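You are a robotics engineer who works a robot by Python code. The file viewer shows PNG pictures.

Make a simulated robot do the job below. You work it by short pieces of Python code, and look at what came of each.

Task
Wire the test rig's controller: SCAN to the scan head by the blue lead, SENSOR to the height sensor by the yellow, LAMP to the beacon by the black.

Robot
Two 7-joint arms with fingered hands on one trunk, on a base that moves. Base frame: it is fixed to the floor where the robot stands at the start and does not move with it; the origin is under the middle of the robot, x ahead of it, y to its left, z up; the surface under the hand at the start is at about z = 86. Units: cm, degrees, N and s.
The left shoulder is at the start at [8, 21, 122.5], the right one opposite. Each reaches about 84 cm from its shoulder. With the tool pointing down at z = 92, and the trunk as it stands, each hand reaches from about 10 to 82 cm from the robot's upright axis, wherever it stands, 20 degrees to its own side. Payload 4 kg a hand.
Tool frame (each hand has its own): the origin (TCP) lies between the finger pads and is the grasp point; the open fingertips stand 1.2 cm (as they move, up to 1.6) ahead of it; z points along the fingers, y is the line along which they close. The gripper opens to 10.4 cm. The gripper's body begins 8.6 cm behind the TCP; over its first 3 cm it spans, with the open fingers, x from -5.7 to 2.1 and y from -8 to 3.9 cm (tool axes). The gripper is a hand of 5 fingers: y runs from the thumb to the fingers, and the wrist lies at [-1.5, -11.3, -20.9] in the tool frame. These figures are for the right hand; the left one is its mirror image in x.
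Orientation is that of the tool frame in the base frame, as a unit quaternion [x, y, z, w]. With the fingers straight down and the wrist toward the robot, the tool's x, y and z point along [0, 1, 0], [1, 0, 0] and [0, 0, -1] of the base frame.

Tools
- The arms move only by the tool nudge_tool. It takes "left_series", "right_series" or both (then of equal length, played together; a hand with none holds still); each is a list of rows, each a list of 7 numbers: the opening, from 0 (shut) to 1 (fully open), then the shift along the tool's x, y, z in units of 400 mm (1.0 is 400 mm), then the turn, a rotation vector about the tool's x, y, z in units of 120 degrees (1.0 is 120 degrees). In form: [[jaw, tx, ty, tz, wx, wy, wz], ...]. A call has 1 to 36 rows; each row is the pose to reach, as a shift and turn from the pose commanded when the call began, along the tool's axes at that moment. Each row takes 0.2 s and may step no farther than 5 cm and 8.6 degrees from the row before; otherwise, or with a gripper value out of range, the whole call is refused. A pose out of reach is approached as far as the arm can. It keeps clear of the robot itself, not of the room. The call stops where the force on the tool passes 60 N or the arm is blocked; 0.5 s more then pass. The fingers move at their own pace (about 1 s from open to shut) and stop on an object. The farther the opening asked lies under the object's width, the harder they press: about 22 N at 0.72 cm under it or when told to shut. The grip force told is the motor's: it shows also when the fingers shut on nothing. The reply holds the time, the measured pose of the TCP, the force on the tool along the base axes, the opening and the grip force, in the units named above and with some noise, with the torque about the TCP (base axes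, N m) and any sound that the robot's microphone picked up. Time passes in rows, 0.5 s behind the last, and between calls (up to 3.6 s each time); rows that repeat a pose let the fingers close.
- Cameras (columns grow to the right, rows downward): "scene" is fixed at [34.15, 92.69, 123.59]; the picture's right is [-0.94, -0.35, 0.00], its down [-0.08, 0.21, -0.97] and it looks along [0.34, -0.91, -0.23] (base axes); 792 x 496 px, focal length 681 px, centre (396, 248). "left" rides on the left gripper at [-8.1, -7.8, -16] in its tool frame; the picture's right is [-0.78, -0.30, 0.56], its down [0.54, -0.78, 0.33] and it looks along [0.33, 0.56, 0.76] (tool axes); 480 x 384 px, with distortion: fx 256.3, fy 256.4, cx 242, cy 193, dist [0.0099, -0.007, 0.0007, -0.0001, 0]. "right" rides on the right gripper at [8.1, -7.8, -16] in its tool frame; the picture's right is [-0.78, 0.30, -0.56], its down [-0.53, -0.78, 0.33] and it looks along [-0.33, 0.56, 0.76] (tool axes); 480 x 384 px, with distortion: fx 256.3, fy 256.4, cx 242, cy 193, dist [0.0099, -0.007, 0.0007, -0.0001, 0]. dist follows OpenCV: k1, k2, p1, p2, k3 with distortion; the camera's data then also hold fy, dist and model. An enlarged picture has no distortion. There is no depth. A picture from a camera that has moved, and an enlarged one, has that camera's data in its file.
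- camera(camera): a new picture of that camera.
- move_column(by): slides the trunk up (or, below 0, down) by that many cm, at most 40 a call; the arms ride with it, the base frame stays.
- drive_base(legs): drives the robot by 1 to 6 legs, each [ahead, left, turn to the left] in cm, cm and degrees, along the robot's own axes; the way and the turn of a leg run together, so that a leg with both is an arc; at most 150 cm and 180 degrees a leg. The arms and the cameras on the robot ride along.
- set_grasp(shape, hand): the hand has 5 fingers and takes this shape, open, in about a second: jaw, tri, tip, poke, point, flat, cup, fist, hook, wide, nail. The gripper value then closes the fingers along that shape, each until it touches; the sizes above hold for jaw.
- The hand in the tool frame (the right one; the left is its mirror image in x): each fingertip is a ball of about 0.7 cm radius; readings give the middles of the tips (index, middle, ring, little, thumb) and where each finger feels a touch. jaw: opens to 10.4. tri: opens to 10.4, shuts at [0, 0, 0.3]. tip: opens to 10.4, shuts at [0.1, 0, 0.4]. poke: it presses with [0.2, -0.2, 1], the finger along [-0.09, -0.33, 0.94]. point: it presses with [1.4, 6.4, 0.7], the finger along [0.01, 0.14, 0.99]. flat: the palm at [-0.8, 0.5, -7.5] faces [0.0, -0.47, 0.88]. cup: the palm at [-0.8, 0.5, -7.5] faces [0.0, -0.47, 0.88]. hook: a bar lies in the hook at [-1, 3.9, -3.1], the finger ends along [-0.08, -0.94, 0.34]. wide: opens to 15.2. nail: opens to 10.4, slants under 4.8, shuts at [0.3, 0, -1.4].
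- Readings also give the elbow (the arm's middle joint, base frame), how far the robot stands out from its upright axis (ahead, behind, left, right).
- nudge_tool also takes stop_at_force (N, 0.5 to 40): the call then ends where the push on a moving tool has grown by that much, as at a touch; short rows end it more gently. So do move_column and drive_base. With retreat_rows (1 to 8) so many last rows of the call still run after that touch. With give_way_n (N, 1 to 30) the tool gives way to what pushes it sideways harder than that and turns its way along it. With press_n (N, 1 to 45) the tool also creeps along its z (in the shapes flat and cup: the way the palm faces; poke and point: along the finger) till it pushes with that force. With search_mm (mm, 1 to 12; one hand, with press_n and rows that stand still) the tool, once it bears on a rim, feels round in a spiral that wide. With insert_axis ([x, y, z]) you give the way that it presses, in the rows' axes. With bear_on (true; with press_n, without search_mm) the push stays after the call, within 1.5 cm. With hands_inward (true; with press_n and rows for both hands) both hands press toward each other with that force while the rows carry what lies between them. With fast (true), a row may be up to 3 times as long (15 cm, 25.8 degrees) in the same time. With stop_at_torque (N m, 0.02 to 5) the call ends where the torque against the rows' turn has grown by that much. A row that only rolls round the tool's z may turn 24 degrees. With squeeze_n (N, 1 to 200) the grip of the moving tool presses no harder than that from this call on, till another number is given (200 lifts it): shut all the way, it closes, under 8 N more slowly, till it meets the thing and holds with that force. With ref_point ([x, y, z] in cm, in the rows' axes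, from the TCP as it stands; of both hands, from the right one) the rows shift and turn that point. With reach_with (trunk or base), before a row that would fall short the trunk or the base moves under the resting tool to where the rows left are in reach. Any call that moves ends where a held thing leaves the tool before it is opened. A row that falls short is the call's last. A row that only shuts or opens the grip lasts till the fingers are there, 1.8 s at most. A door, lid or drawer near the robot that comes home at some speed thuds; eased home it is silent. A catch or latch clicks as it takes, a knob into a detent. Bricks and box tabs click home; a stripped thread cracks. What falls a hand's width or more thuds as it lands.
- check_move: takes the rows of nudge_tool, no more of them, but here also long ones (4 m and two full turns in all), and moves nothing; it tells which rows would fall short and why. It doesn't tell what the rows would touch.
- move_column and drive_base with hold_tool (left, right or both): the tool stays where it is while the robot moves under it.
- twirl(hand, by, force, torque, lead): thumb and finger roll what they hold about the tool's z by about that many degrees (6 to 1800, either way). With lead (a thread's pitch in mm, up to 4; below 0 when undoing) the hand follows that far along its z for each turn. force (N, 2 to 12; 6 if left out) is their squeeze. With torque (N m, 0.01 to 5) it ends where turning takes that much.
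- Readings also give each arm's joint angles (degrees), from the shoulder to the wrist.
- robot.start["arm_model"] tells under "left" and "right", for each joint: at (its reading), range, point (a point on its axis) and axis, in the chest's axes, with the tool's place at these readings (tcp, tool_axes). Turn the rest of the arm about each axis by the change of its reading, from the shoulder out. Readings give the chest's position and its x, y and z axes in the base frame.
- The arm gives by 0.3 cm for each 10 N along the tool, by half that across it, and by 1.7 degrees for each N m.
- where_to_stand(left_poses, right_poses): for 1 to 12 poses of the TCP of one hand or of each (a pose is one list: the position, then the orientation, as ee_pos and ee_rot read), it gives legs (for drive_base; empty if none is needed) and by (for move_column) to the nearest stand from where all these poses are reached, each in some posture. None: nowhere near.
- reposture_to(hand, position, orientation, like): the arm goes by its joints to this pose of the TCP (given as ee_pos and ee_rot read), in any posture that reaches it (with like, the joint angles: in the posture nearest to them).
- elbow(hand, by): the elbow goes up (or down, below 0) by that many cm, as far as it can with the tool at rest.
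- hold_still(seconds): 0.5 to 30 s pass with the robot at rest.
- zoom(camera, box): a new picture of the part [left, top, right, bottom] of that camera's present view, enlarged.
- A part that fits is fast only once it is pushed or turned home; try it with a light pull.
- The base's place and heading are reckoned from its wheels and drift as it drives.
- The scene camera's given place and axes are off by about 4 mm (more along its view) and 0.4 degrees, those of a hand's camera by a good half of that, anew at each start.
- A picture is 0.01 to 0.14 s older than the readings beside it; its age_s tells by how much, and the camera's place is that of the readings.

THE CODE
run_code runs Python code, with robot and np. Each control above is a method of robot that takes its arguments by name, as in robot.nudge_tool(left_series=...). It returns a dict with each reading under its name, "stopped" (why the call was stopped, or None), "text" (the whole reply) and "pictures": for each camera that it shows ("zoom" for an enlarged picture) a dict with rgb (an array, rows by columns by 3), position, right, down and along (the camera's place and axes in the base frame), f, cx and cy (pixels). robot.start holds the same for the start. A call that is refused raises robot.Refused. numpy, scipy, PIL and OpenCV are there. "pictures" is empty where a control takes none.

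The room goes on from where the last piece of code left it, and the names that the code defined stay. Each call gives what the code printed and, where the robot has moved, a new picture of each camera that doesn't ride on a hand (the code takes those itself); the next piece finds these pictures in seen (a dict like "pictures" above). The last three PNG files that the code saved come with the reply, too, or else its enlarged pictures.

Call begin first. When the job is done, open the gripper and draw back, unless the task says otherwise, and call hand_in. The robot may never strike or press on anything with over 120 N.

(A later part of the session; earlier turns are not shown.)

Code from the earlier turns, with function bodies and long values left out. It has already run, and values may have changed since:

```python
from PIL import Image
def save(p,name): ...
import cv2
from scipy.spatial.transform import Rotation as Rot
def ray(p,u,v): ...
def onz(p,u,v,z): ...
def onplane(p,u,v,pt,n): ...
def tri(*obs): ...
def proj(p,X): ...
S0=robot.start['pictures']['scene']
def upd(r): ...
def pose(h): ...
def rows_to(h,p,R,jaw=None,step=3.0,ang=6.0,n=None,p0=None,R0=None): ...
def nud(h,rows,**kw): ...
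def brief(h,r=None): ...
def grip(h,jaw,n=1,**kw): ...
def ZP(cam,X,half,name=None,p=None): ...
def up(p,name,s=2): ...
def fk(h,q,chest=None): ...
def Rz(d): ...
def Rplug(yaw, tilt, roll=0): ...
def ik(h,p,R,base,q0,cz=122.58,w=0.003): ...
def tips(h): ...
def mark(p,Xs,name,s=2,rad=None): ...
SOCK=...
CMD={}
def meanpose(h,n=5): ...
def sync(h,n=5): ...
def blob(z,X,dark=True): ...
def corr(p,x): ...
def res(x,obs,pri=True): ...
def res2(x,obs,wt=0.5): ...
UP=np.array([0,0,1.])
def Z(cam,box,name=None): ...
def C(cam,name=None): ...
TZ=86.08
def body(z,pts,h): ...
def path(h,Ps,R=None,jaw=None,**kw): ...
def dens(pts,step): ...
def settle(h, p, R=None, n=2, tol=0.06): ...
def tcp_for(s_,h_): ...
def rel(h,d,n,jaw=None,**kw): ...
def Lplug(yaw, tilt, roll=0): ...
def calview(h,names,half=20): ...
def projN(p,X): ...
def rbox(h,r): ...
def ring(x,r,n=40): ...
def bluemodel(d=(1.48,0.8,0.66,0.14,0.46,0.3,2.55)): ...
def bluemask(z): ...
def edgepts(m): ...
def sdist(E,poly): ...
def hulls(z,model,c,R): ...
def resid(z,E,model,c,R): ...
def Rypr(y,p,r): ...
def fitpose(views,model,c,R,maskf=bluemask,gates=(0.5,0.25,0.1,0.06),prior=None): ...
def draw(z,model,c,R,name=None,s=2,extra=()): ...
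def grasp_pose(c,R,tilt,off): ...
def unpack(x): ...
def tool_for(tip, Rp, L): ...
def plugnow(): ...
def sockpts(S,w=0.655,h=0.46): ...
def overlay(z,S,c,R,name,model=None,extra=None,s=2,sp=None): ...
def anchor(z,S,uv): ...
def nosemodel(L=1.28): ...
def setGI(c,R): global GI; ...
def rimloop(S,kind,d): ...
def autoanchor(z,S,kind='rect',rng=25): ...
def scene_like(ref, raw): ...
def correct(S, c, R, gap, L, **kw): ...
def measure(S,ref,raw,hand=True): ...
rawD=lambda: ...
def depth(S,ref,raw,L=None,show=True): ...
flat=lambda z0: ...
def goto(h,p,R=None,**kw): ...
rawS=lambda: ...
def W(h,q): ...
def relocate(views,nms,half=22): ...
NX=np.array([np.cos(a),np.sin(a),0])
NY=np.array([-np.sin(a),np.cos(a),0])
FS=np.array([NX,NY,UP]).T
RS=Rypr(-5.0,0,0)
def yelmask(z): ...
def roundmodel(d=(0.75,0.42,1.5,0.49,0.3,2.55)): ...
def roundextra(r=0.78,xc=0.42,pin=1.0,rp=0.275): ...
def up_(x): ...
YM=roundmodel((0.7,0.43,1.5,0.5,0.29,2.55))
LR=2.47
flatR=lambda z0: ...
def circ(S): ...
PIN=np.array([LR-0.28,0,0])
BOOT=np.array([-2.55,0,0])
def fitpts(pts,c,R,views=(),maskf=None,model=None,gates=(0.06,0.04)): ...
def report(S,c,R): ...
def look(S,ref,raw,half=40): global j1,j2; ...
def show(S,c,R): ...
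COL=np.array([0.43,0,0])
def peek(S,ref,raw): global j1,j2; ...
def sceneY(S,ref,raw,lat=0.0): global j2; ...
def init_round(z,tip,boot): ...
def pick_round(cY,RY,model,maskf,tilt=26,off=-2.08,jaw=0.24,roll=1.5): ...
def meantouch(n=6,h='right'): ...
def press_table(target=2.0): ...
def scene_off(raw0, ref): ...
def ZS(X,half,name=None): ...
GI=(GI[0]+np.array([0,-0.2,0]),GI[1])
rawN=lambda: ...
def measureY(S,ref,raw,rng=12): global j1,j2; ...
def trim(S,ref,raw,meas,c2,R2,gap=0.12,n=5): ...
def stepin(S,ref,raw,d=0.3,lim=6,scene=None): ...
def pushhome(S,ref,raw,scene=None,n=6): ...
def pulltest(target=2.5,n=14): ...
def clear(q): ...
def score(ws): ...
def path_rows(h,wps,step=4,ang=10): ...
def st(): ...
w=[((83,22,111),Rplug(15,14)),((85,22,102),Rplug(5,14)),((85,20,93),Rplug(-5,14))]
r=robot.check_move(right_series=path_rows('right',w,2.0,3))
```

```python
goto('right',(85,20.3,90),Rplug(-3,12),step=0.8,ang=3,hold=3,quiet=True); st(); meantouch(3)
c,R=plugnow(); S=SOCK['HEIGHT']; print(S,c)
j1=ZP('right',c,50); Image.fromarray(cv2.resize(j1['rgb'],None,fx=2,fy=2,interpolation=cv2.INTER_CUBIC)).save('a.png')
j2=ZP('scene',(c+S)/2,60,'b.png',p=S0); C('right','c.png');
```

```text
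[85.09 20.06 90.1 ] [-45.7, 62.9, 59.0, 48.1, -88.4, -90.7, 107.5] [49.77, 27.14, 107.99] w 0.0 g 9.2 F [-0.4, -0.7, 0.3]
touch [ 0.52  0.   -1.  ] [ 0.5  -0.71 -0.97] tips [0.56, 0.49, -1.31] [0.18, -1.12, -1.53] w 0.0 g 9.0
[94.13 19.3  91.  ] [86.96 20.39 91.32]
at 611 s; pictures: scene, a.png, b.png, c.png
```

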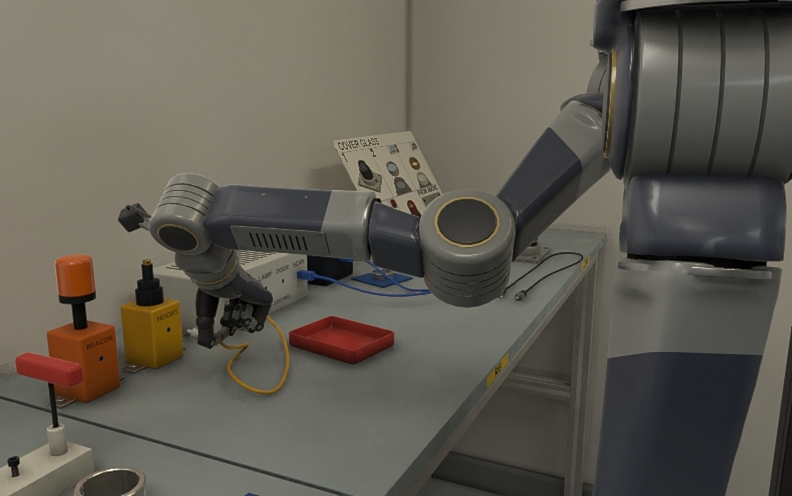

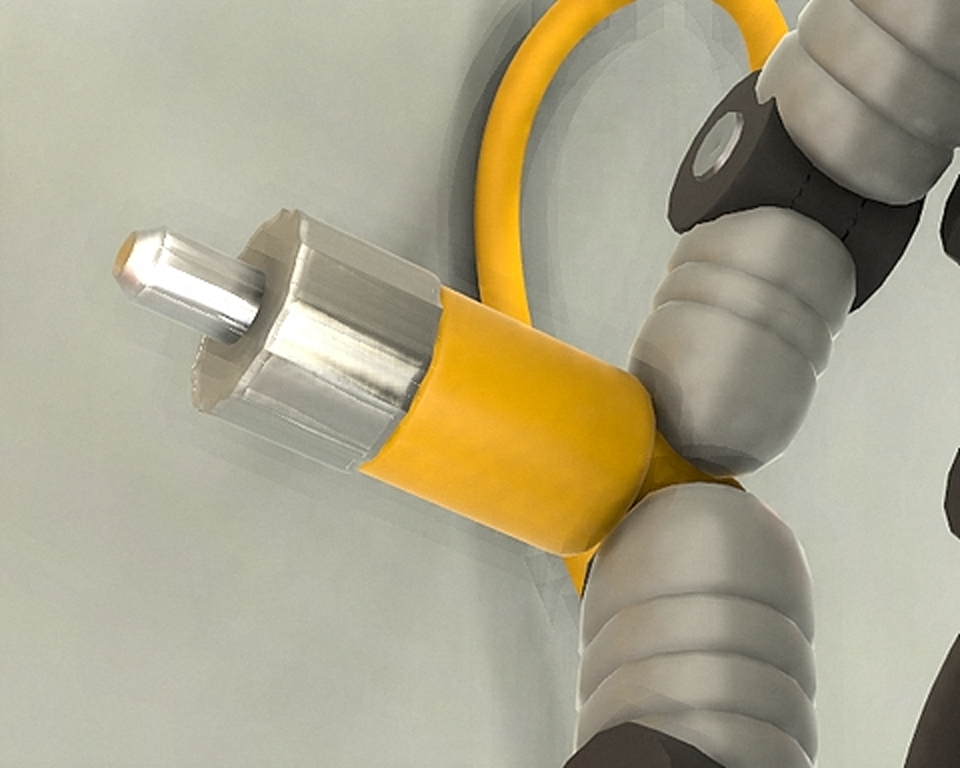

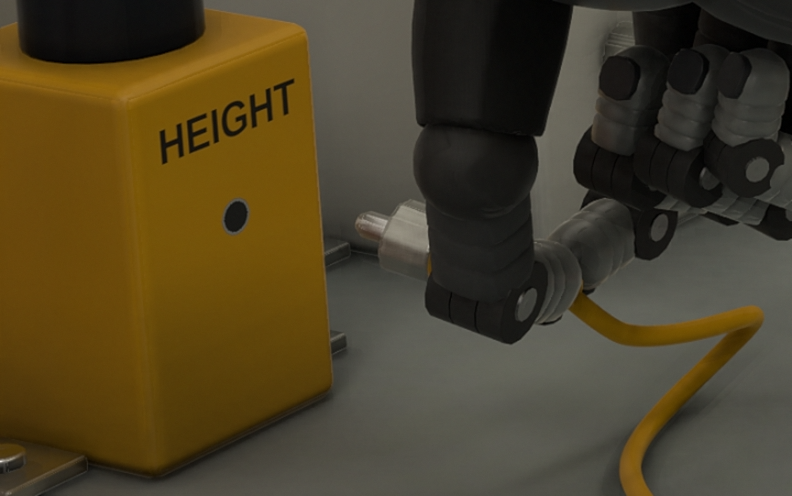

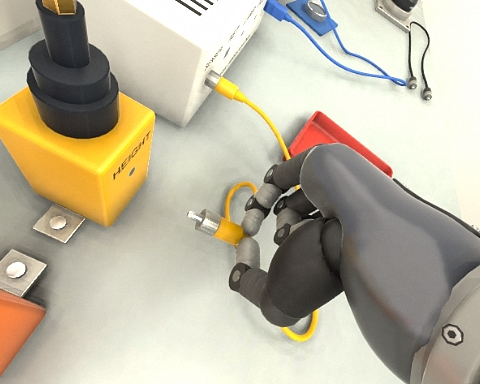

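```python
def about_pinch(pinch,R): return np.array(pinch,float)-R@np.array([0.4,-0.33,-1.1]),R
tg,Rt=about_pinch(S-11*NX,Rplug(-5,5,22))
r=robot.check_move(right_series=path_rows('right',[(tg,Rt),(tg+7.6*NX,Rt)],1.0,3)); print(r['text'].split('\n')[0][:300])
goto('right',tg,Rt,step=0.8,ang=3,hold=3,quiet=True); st()
c,R=plugnow()
p=C('right','c.png')
j1=ZP('right',(c+S)/2-NX*0.5,110,p=p); Image.fromarray(cv2.resize(j1['rgb'],None,fx=2,fy=2,interpolation=cv2.INTER_CUBIC)).save('a.png')
j2=ZP('scene',(c+S)/2,60,'b.png',p=S0)
```

```text
every row is in reach
[82.91 20.18 89.85] [-46.1, 65.7, 70.2, 63.7, -74.4, -90.5, 90.2] [50.14, 28.57, 109.54] w 0.0 g 9.3 F [-1.2, 1.3, 0.1]
at 613 s; pictures: scene, c.png, a.png, b.png
```

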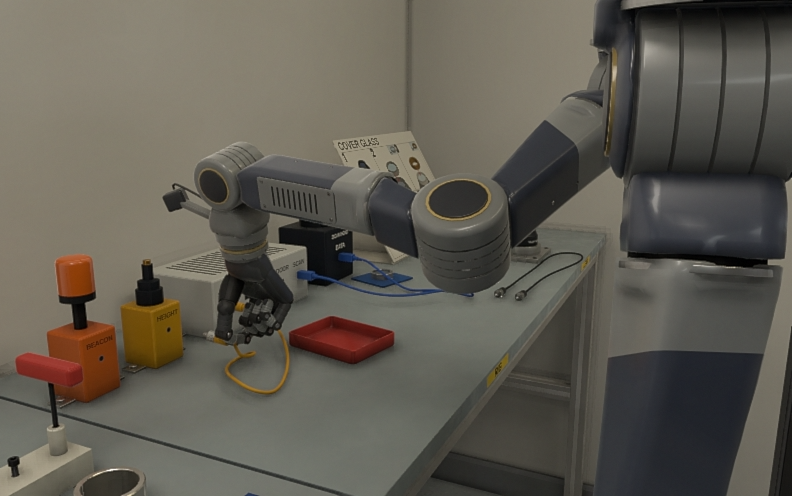

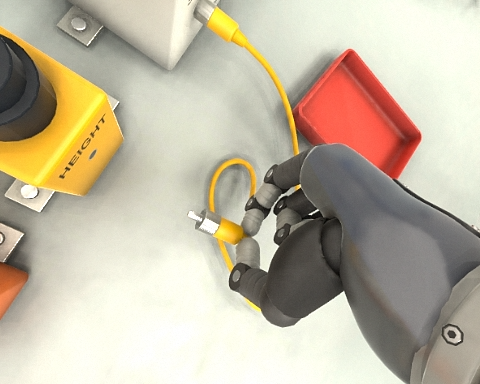

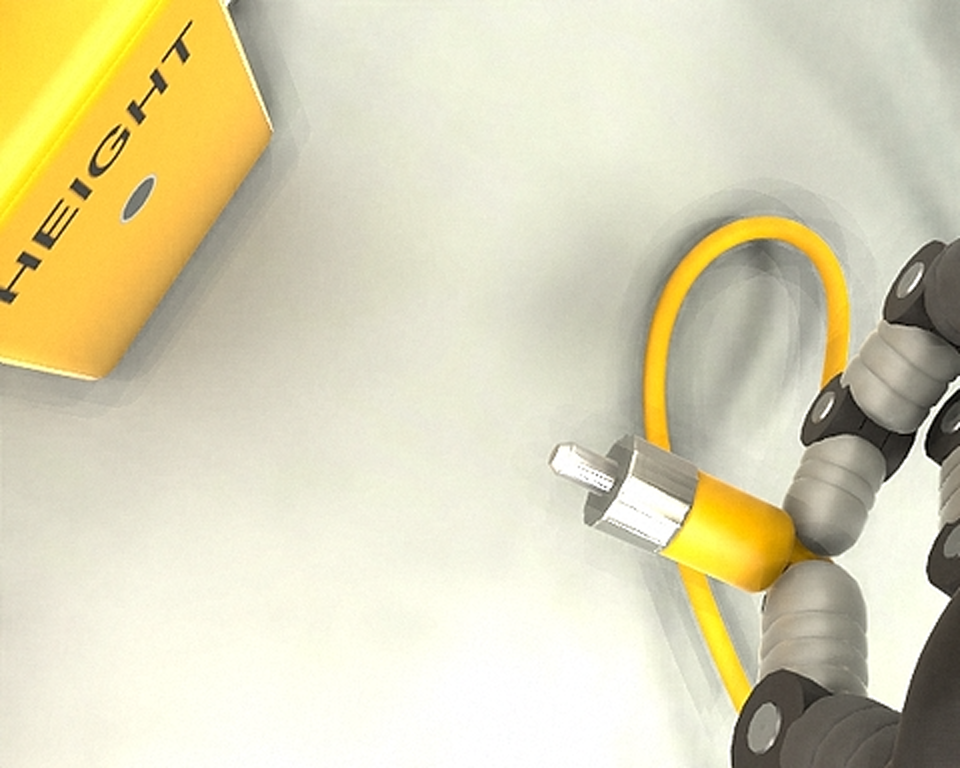

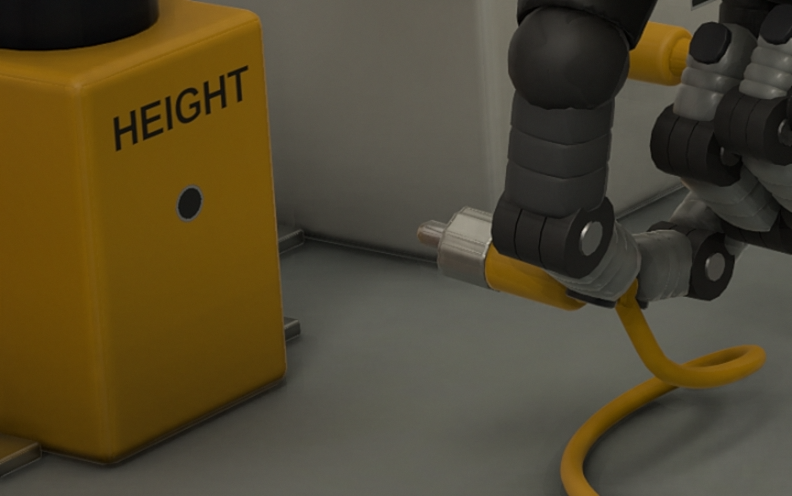

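```python
print('hand hole pred',projN(j1,S[None])[0]*2,'scene pred',projN(j2,S[None])[0], PIN if np.size(PIN)<5 else '',COL if np.size(COL)<5 else '',BOOT if np.size(BOOT)<5 else '')
j1a=anchor(j1,S,(139/2,198/2)); j2a=anchor(j2,S,(189,203))
c,R=fitpts([(j1a,np.array([2.47,0,0]),(554/2,456/2)),(j1a,np.array([1.5,0,0]),(610/2,481/2)),(j1a,np.array([-1.5,0,0]),(778/2,558/2)),(j2a,np.array([2.47,0,0]),(421,231)),(j2a,np.array([1.5,0,0]),(455,242))],c,RS)
report(S,c,R)
c,R=fitpose([j1a,j2a],YM,c,R,maskf=yelmask,gates=(0.08,0.04),prior=lambda cc,RR_:np.r_[RR_[2,1],2*(cc+RR_[:,0]*LR-(c+R[:,0]*LR))]); report(S,c,R)
j1,j2=j1a,j2a; show(S,c,R); setGI(c,R); print(GI[0],GI[1][:,0])
```

```text
hand hole pred [139.98 194.89] scene pred [221.19 213.13] [2.19 0.   0.  ] [0.43 0.   0.  ] [-2.55  0.    0.  ]
pts fit [-0.15 -5.81 -0.  ] res 0.099
tip rel [-6.49  0.37  0.53] ypr rel [ 4.85 -5.81 -0.  ]
fit [85.28 20.21 91.2 ] ypr [ 0.18 -7.63  0.09] n [46, 84] rms 0.013
tip rel [-6.46  0.36  0.53] ypr rel [ 5.18 -7.63  0.09]
[ 2.45 -0.72 -0.94] [ 0.99 -0.13 -0.  ]
at 613 s; pictures: a.png, b.png
```

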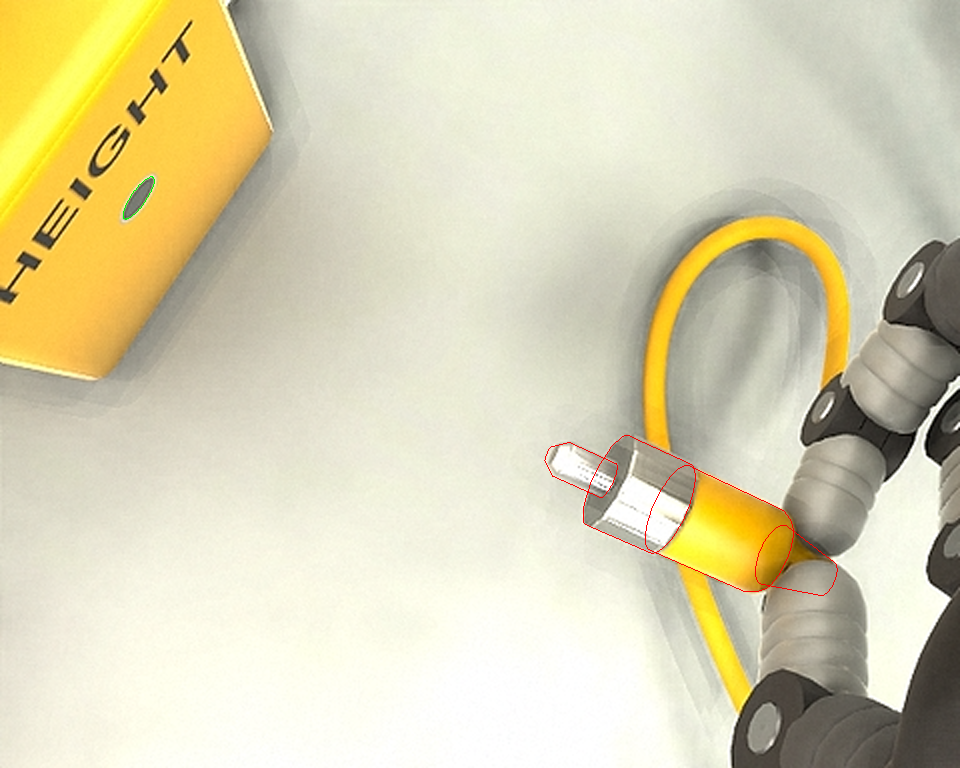

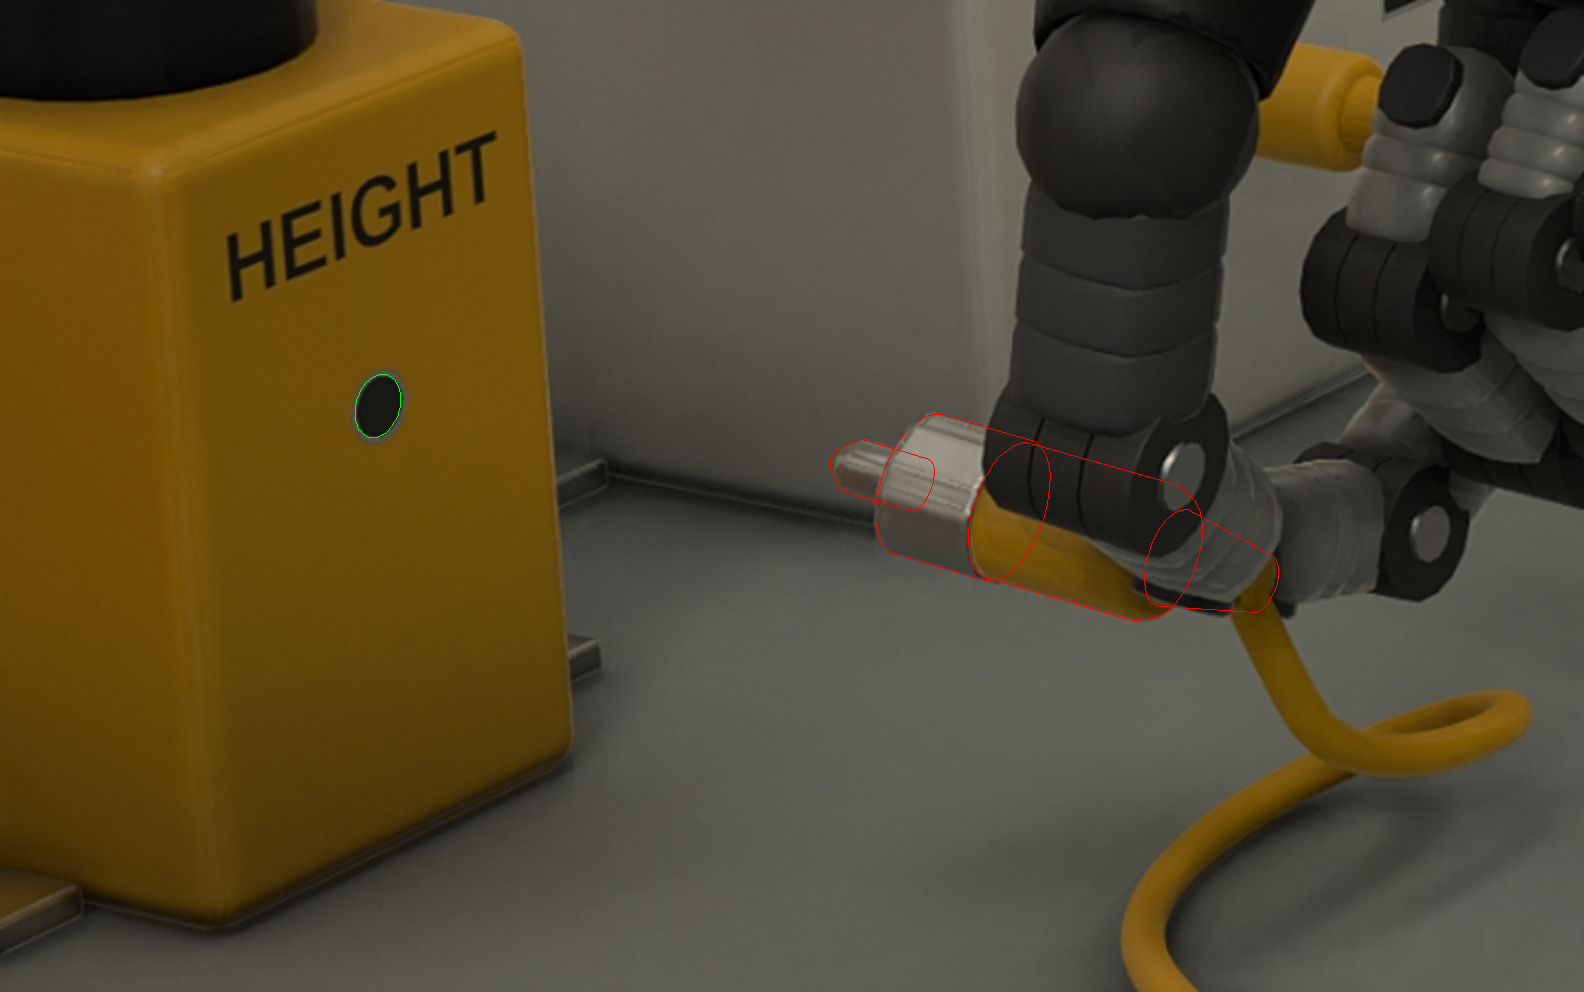

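```python
print('wall',[onz(S0,u,v,TZ) for u,v in ((0,372),(20,366),(440,222))])
correct(S,c,R,6.5,LR,quiet=True); st()
box_c=S-3.2*NX
raw=lambda: ZP('scene',S-4.5*NX,58,p=S0)
z=raw(); ref=autoanchor(anchor(z,S,projN(z,S[None])[0]+(np.array([189,203])-np.array([221.19,213.13]))*60/58),S,'round',rng=5)
def measH(S,ref,raw,half=100):
    global j1,j2
    c,R=plugnow(); j1=autoanchor(ZP('right',(c+S)/2-NX*0.5,half),S,'round',rng=6); j2=scene_like(ref,raw)
    c,R=fitpose([j1,j2],YM,c,R,maskf=yelmask,gates=(0.2,0.1,0.05,0.03),prior=lambda cc,RR_:np.r_[RR_[2,1],0.3*Rot.from_matrix(R.T@RR_).as_rotvec()])
    report(S,c,R); show(S,c,R); setGI(c,R); return c,R
c,R=measH(S,ref,raw); p,Rt=pose('right'); print('cam',p+Rt@[8.1,-7.8,-16]+7.5*NX)
```

```text
wall [array([115.  ,  29.84,  86.08]), array([114.21,  27.33,  86.08]), array([ 89.81, -95.55,  86.08])]
[82.59 20.23 90.09] [-40.1, 69.6, 70.2, 53.3, -77.6, -97.5, 96.4] [53.24, 27.19, 111.46] w 0.0 g 8.8 F [-0.1, 0.1, 0.6]
fit [85.05 20.15 91.  ] ypr [-5.42  0.65  0.03] n [50, 89] rms 0.01
tip rel [-6.65  0.04 -0.02] ypr rel [-0.42  0.65  0.03]
cam [ 99.21  19.33 107.37]
at 615 s; pictures: scene, a.png, b.png
```

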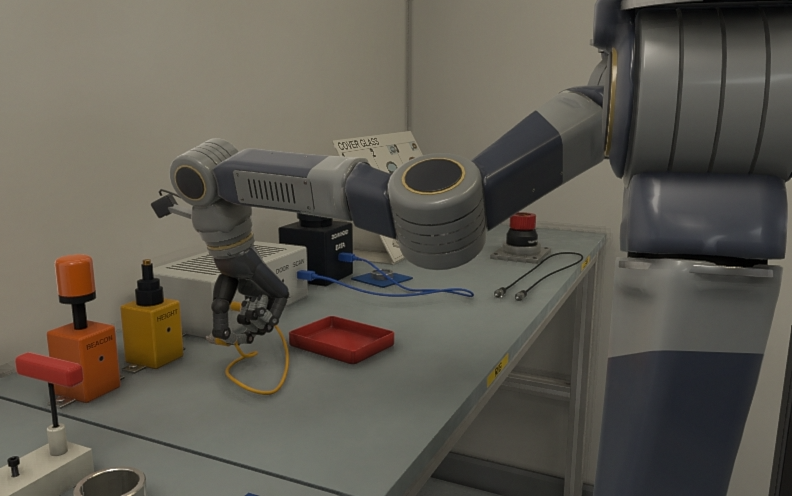

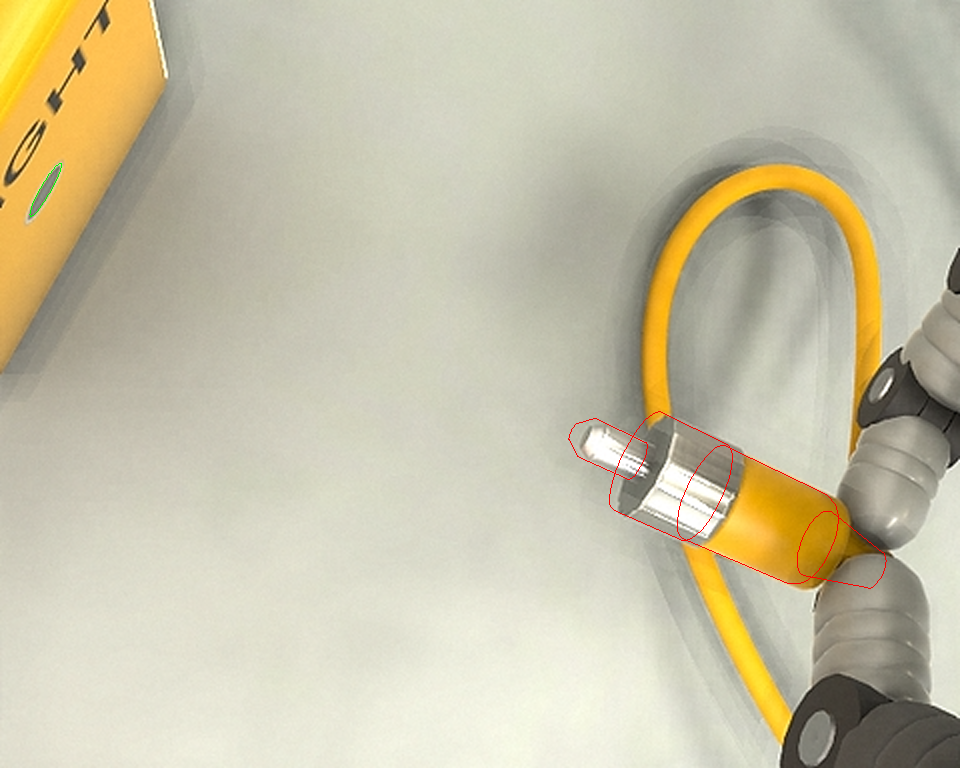

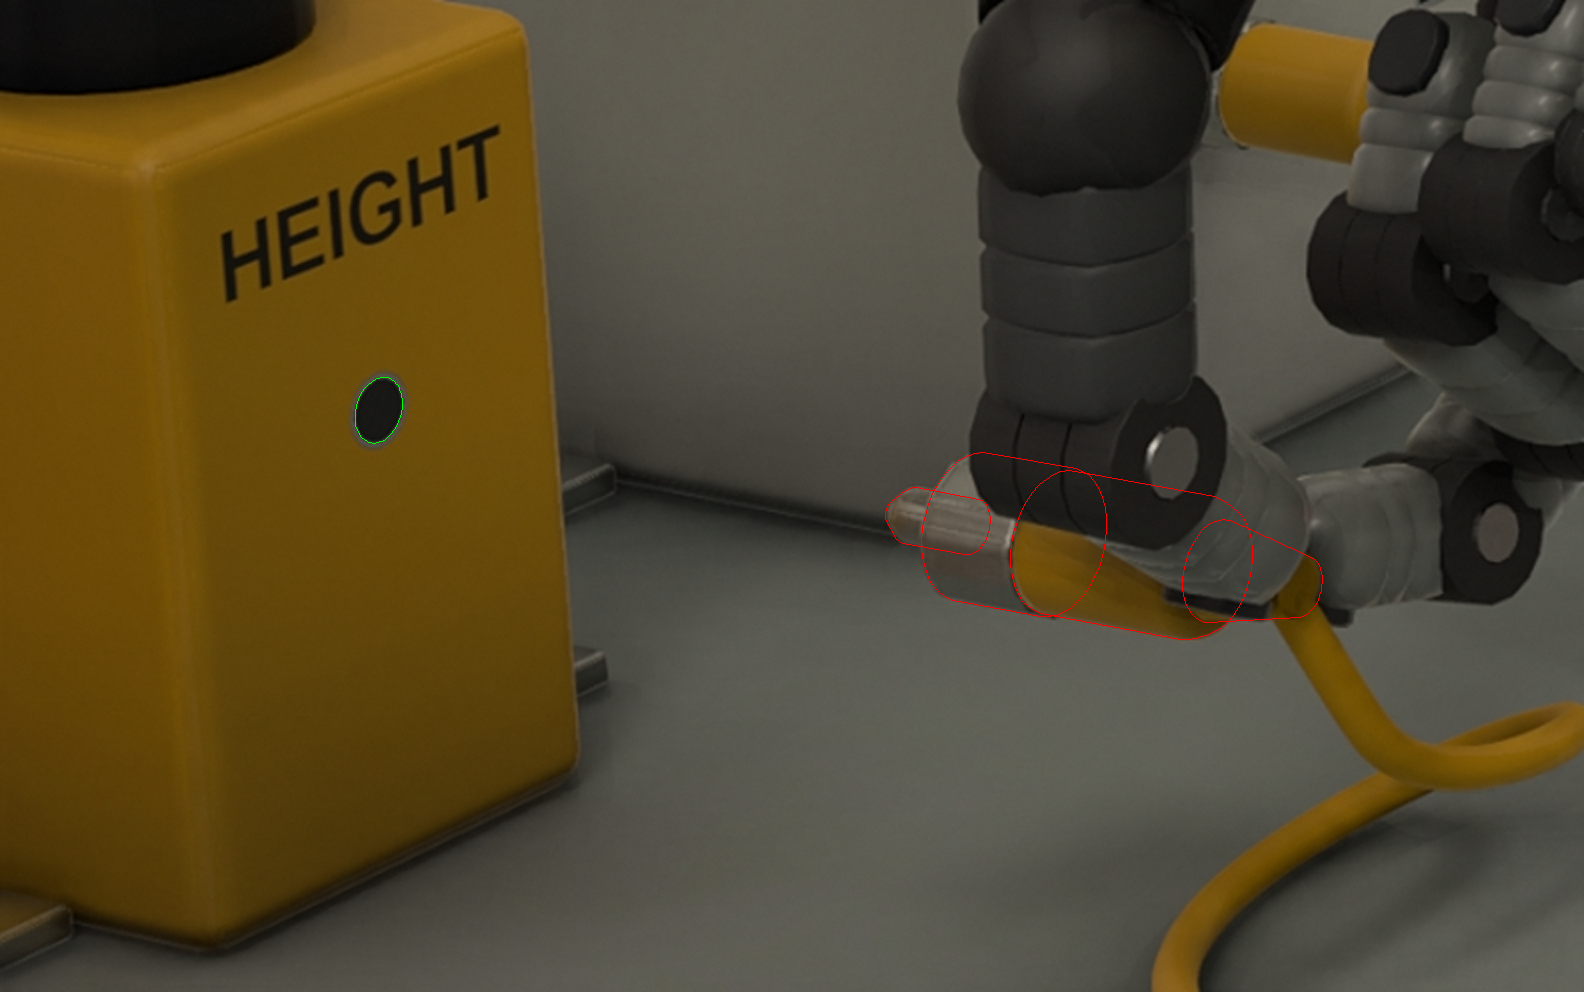

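```python
p0=pose('right')[0].copy()
goto('right',CMD['right'][0]+NX*5.7,step=0.4,hold=4,stop_at_force=4,quiet=True); st(); print('moved',FS.T@(pose('right')[0]-p0))
raw=lambda: ZP('scene',S-2*NX,30,p=S0)
z=raw(); off=(np.array([189,203])-np.array([221.19,213.13]))*60/30
ref=autoanchor(anchor(z,S,projN(z,S[None])[0]+off),S,'round',rng=8)
c,R=plugnow(); j2=scene_like(ref,raw); j1=ZP('right',S-1.5*NX,70); report(S,c,R); show(S,c,R)
```

```text
[88.29 19.93 89.99] [-26.0, 75.2, 67.4, 29.2, -77.9, -94.8, 105.6] [58.63, 22.13, 114.09] w 0.0 g 9.0 F [0.8, -0.8, 0.2]
moved [ 5.7  0.2 -0.1]
tip rel [-0.94  0.24 -0.12] ypr rel [-0.42  0.65  0.03]
at 619 s; pictures: scene, a.png, b.png
```

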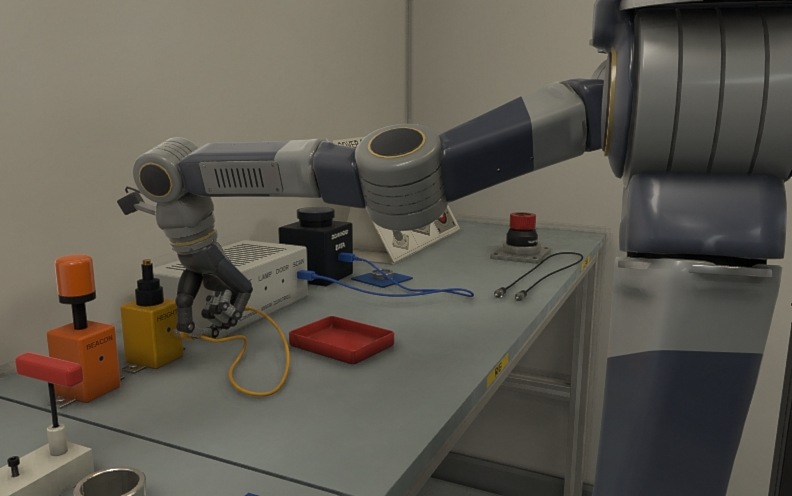

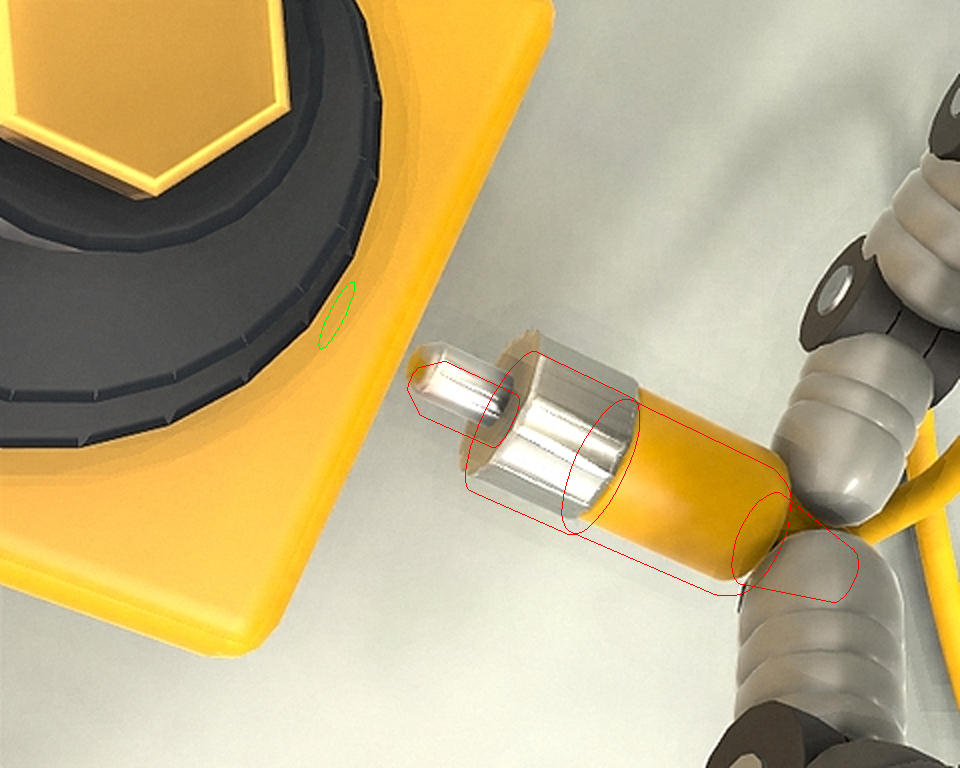

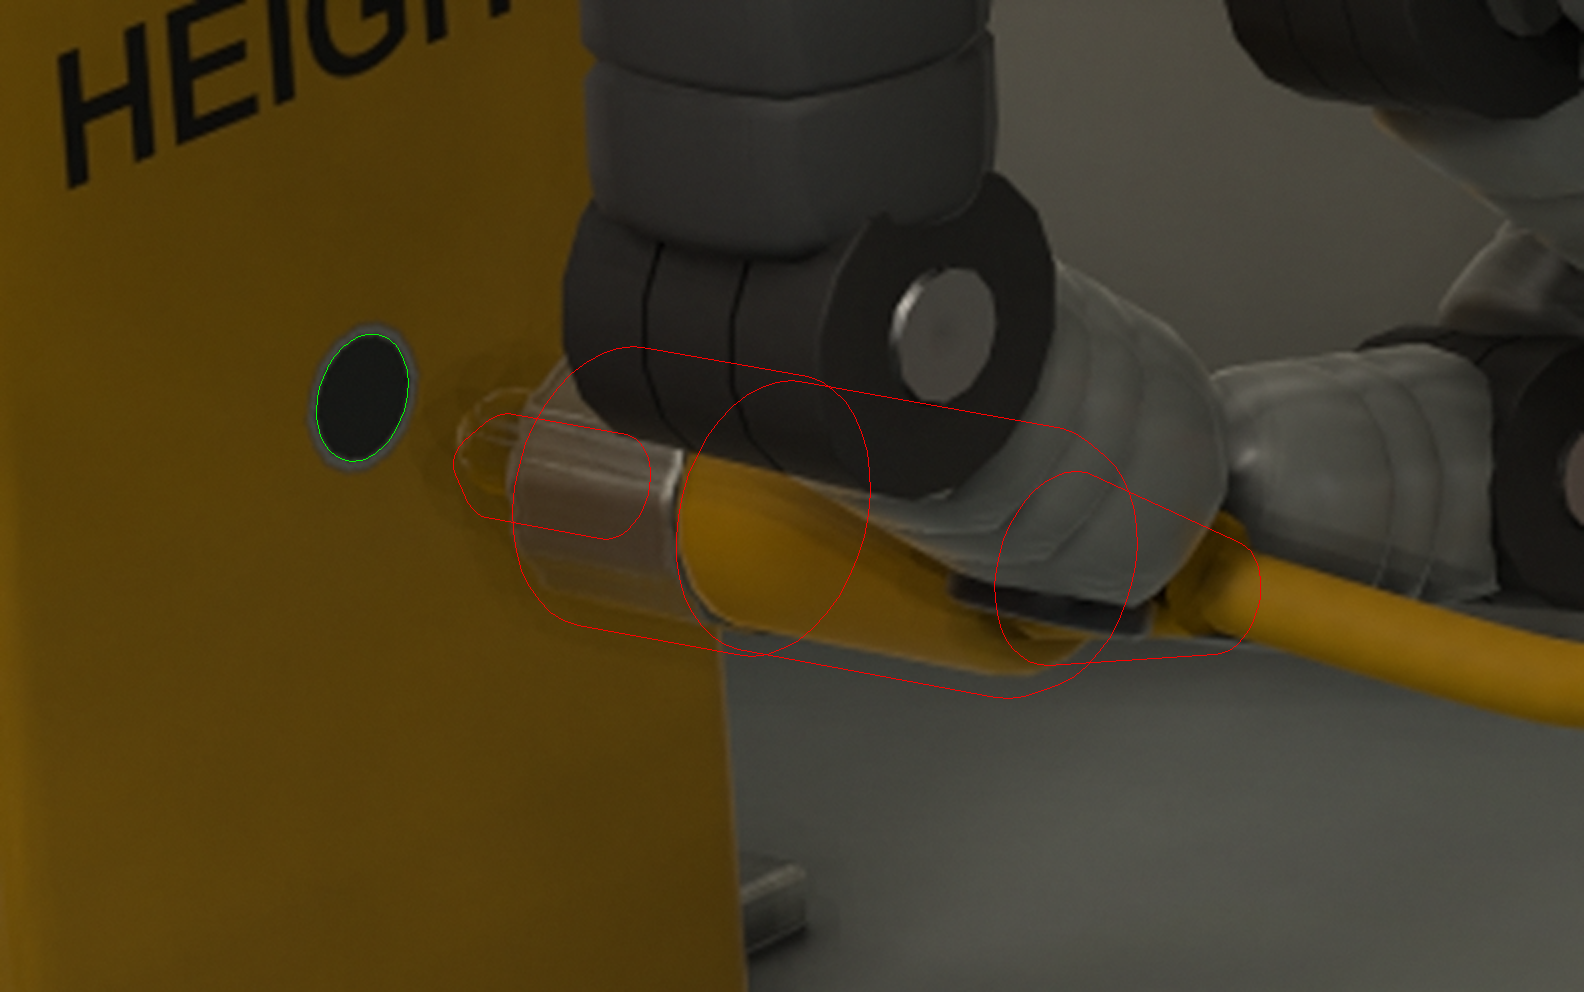

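```python
zz=ZP('right',S-0.5*NX+UP*2,100); Image.fromarray(cv2.resize(zz['rgb'],None,fx=2,fy=2,interpolation=cv2.INTER_CUBIC)).save('a.png')
zs=ZP('scene',S+NX*1.0,60,'b.png',p=S0); zs=autoanchor(anchor(zs,S,projN(zs,S[None])[0]+off/2),S,'round',rng=5); print(projN(zs,S[None]))
print(FS.T@(zz['position']-S))
```

```text
[[400.95 242.85]]
[ 3.41  0.94 16.2 ]
at 619 s; pictures: a.png, b.png
```

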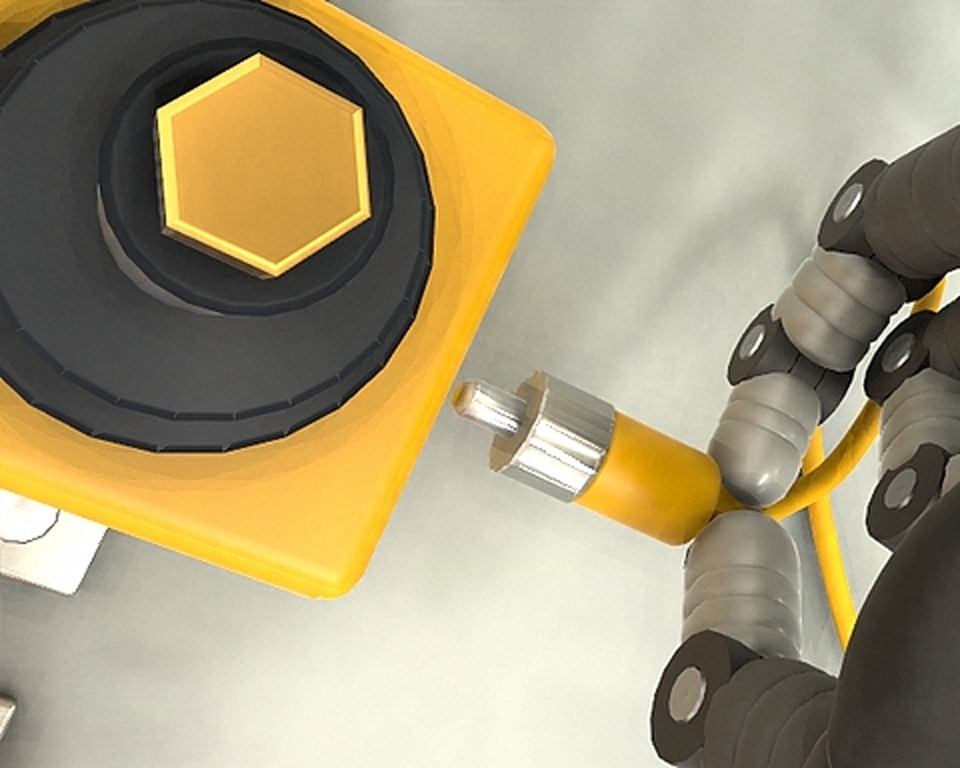

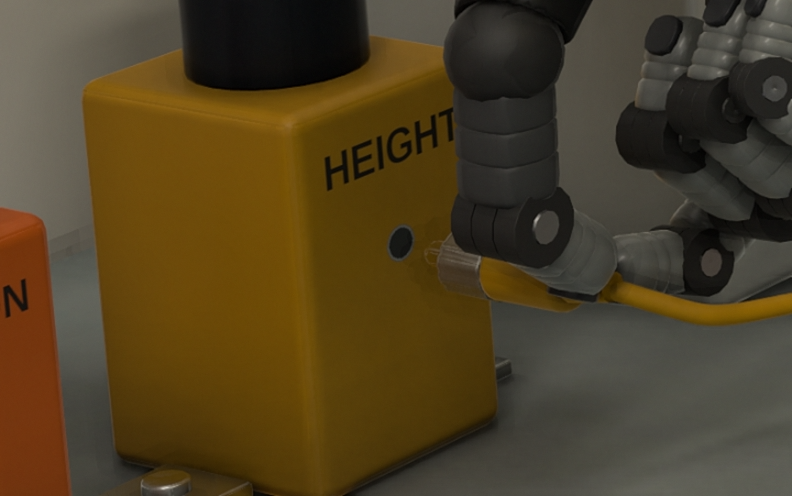

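```python
cor=onplane(zs,292,125,S,NX); print('corner',FS.T@(cor-S)); zt=cor[2]-0.1
for uv in ((400,48),(520,112),(0,489),(290,592),(520,235),(400,482)):
    print(uv,FS.T@(onz(zz,uv[0]/2,uv[1]/2,zt)-S))
for uv in ((455,394),(517,421),(597,457)): print('plug',FS.T@(onz(zz,uv[0]/2,uv[1]/2,91.0)-S))
c,R=plugnow()
c,R=fitpts([(zz,np.array([2.47,0,0]),(456/2,394/2)),(zz,np.array([1.5,0,0]),(517/2,421/2)),(j2,np.array([2.47,0,0]),(472/2,437/2)),(zz,np.array([-1.5,0,0]),(700/2,505/2))],c,R)
c,R=fitpose([zz,j2],YM,c,R,maskf=yelmask,gates=(0.1,0.05,0.03),prior=lambda cc,RR_:np.r_[RR_[2,1],2*(cc+RR_[:,0]*LR-(c+R[:,0]*LR))]); report(S,c,R); j1=zz; show(S,c,R)
```

```text
corner [0.   2.74 3.43]
(400, 48) [ 2.13 -2.71  3.33]
(520, 112) [ 0.72 -2.75  3.33]
(0, 489) [3.48 2.75 3.33]
(290, 592) [0.72 2.73 3.33]
(520, 235) [ 0.15 -1.54  3.33]
(400, 482) [0.18 1.34 3.33]
plug [-0.82  0.12  0.  ]
plug [-1.75  0.11  0.  ]
plug [-3.03  0.1   0.  ]
pts fit [-5.22  1.16  0.  ] res 0.026
fit [90.88 19.7  90.95] ypr [-5.06  0.27  0.06] n [56, 167] rms 0.01
tip rel [-0.81  0.11 -0.06] ypr rel [-0.06  0.27  0.06]
at 619 s; pictures: a.png, b.png
```

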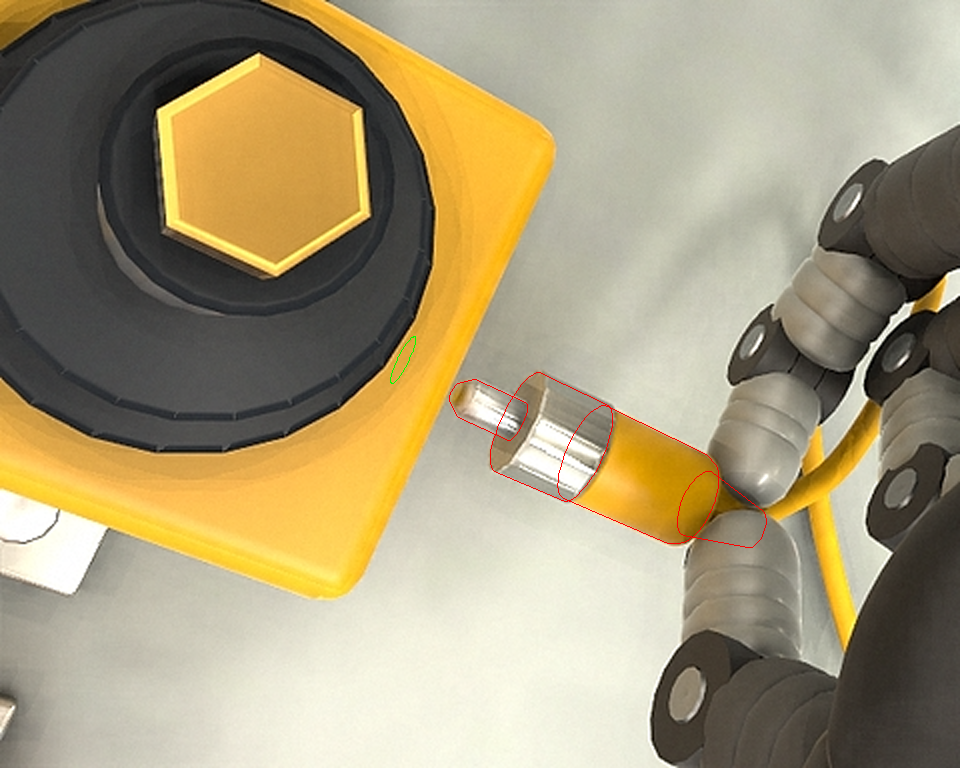

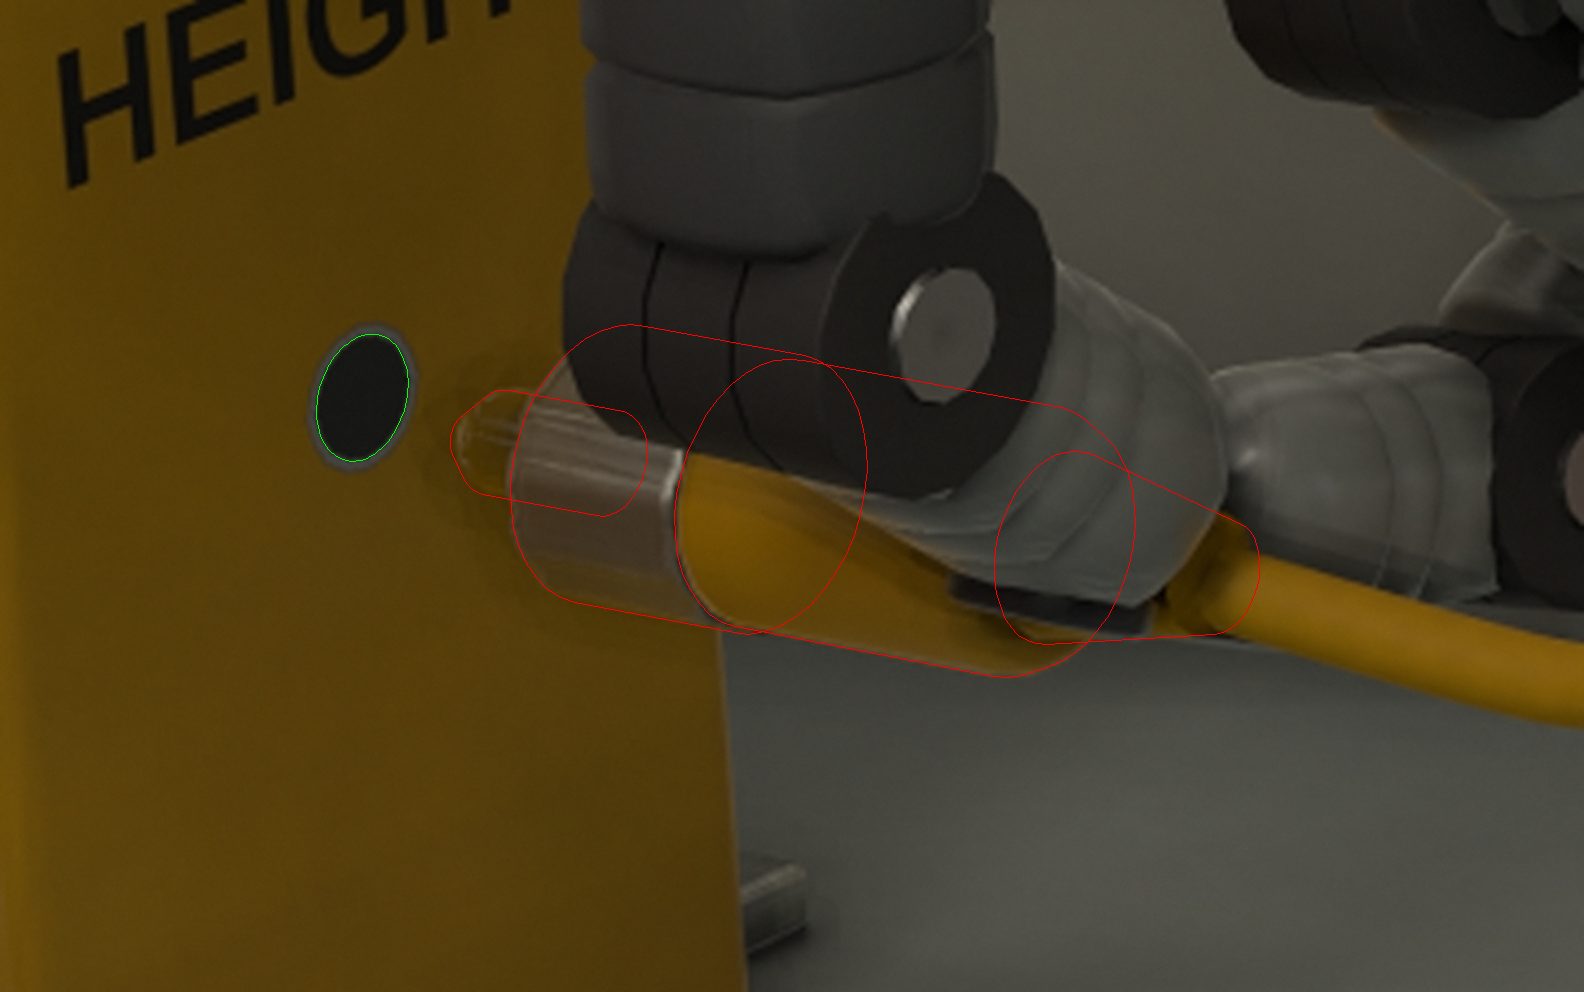

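```python
setGI(c,R)
def measU(S,ref,raw):
    global j1,j2
    c,R=plugnow(); j1=ZP('right',S-1.0*NX+UP*1,100); j2=scene_like(ref,raw)
    c,R=fitpose([j1,j2],YM,c,R,maskf=yelmask,gates=(0.15,0.08,0.04,0.03),prior=lambda cc,RR_:np.r_[RR_[2,1],0.3*Rot.from_matrix(R.T@RR_).as_rotvec()])
    report(S,c,R); show(S,c,R); setGI(c,R); return c,R
goto('right',CMD['right'][0]+NX*0.45-NY*0.11+UP*0.06,step=0.1,hold=4,stop_at_force=3,quiet=True); c,R=measU(S,ref,raw)
c,R=trim(S,ref,raw,measU,c,R); st()
```

```text
fit [91.37 19.48 91.05] ypr [-4.87  0.18 -0.  ] n [47, 157] rms 0.009
tip rel [-0.29 -0.06  0.04] ypr rel [ 0.13  0.18 -0.  ]
fit [91.57 19.47 90.91] ypr [-4.71  0.03  0.02] n [53, 146] rms 0.009
tip rel [-0.09 -0.05 -0.09] ypr rel [0.29 0.03 0.02]
fit [91.46 19.56 90.97] ypr [-5.04  0.2   0.01] n [49, 147] rms 0.008
tip rel [-0.21  0.02 -0.04] ypr rel [-0.04  0.2   0.01]
[89.03 19.84 89.96] [-24.2, 75.9, 67.0, 26.1, -77.9, -94.4, 106.8] [59.05, 21.47, 114.44] w 0.0 g 8.6 F [0.1, -0.4, 0.5]
at 623 s; pictures: scene, a.png, b.png
```

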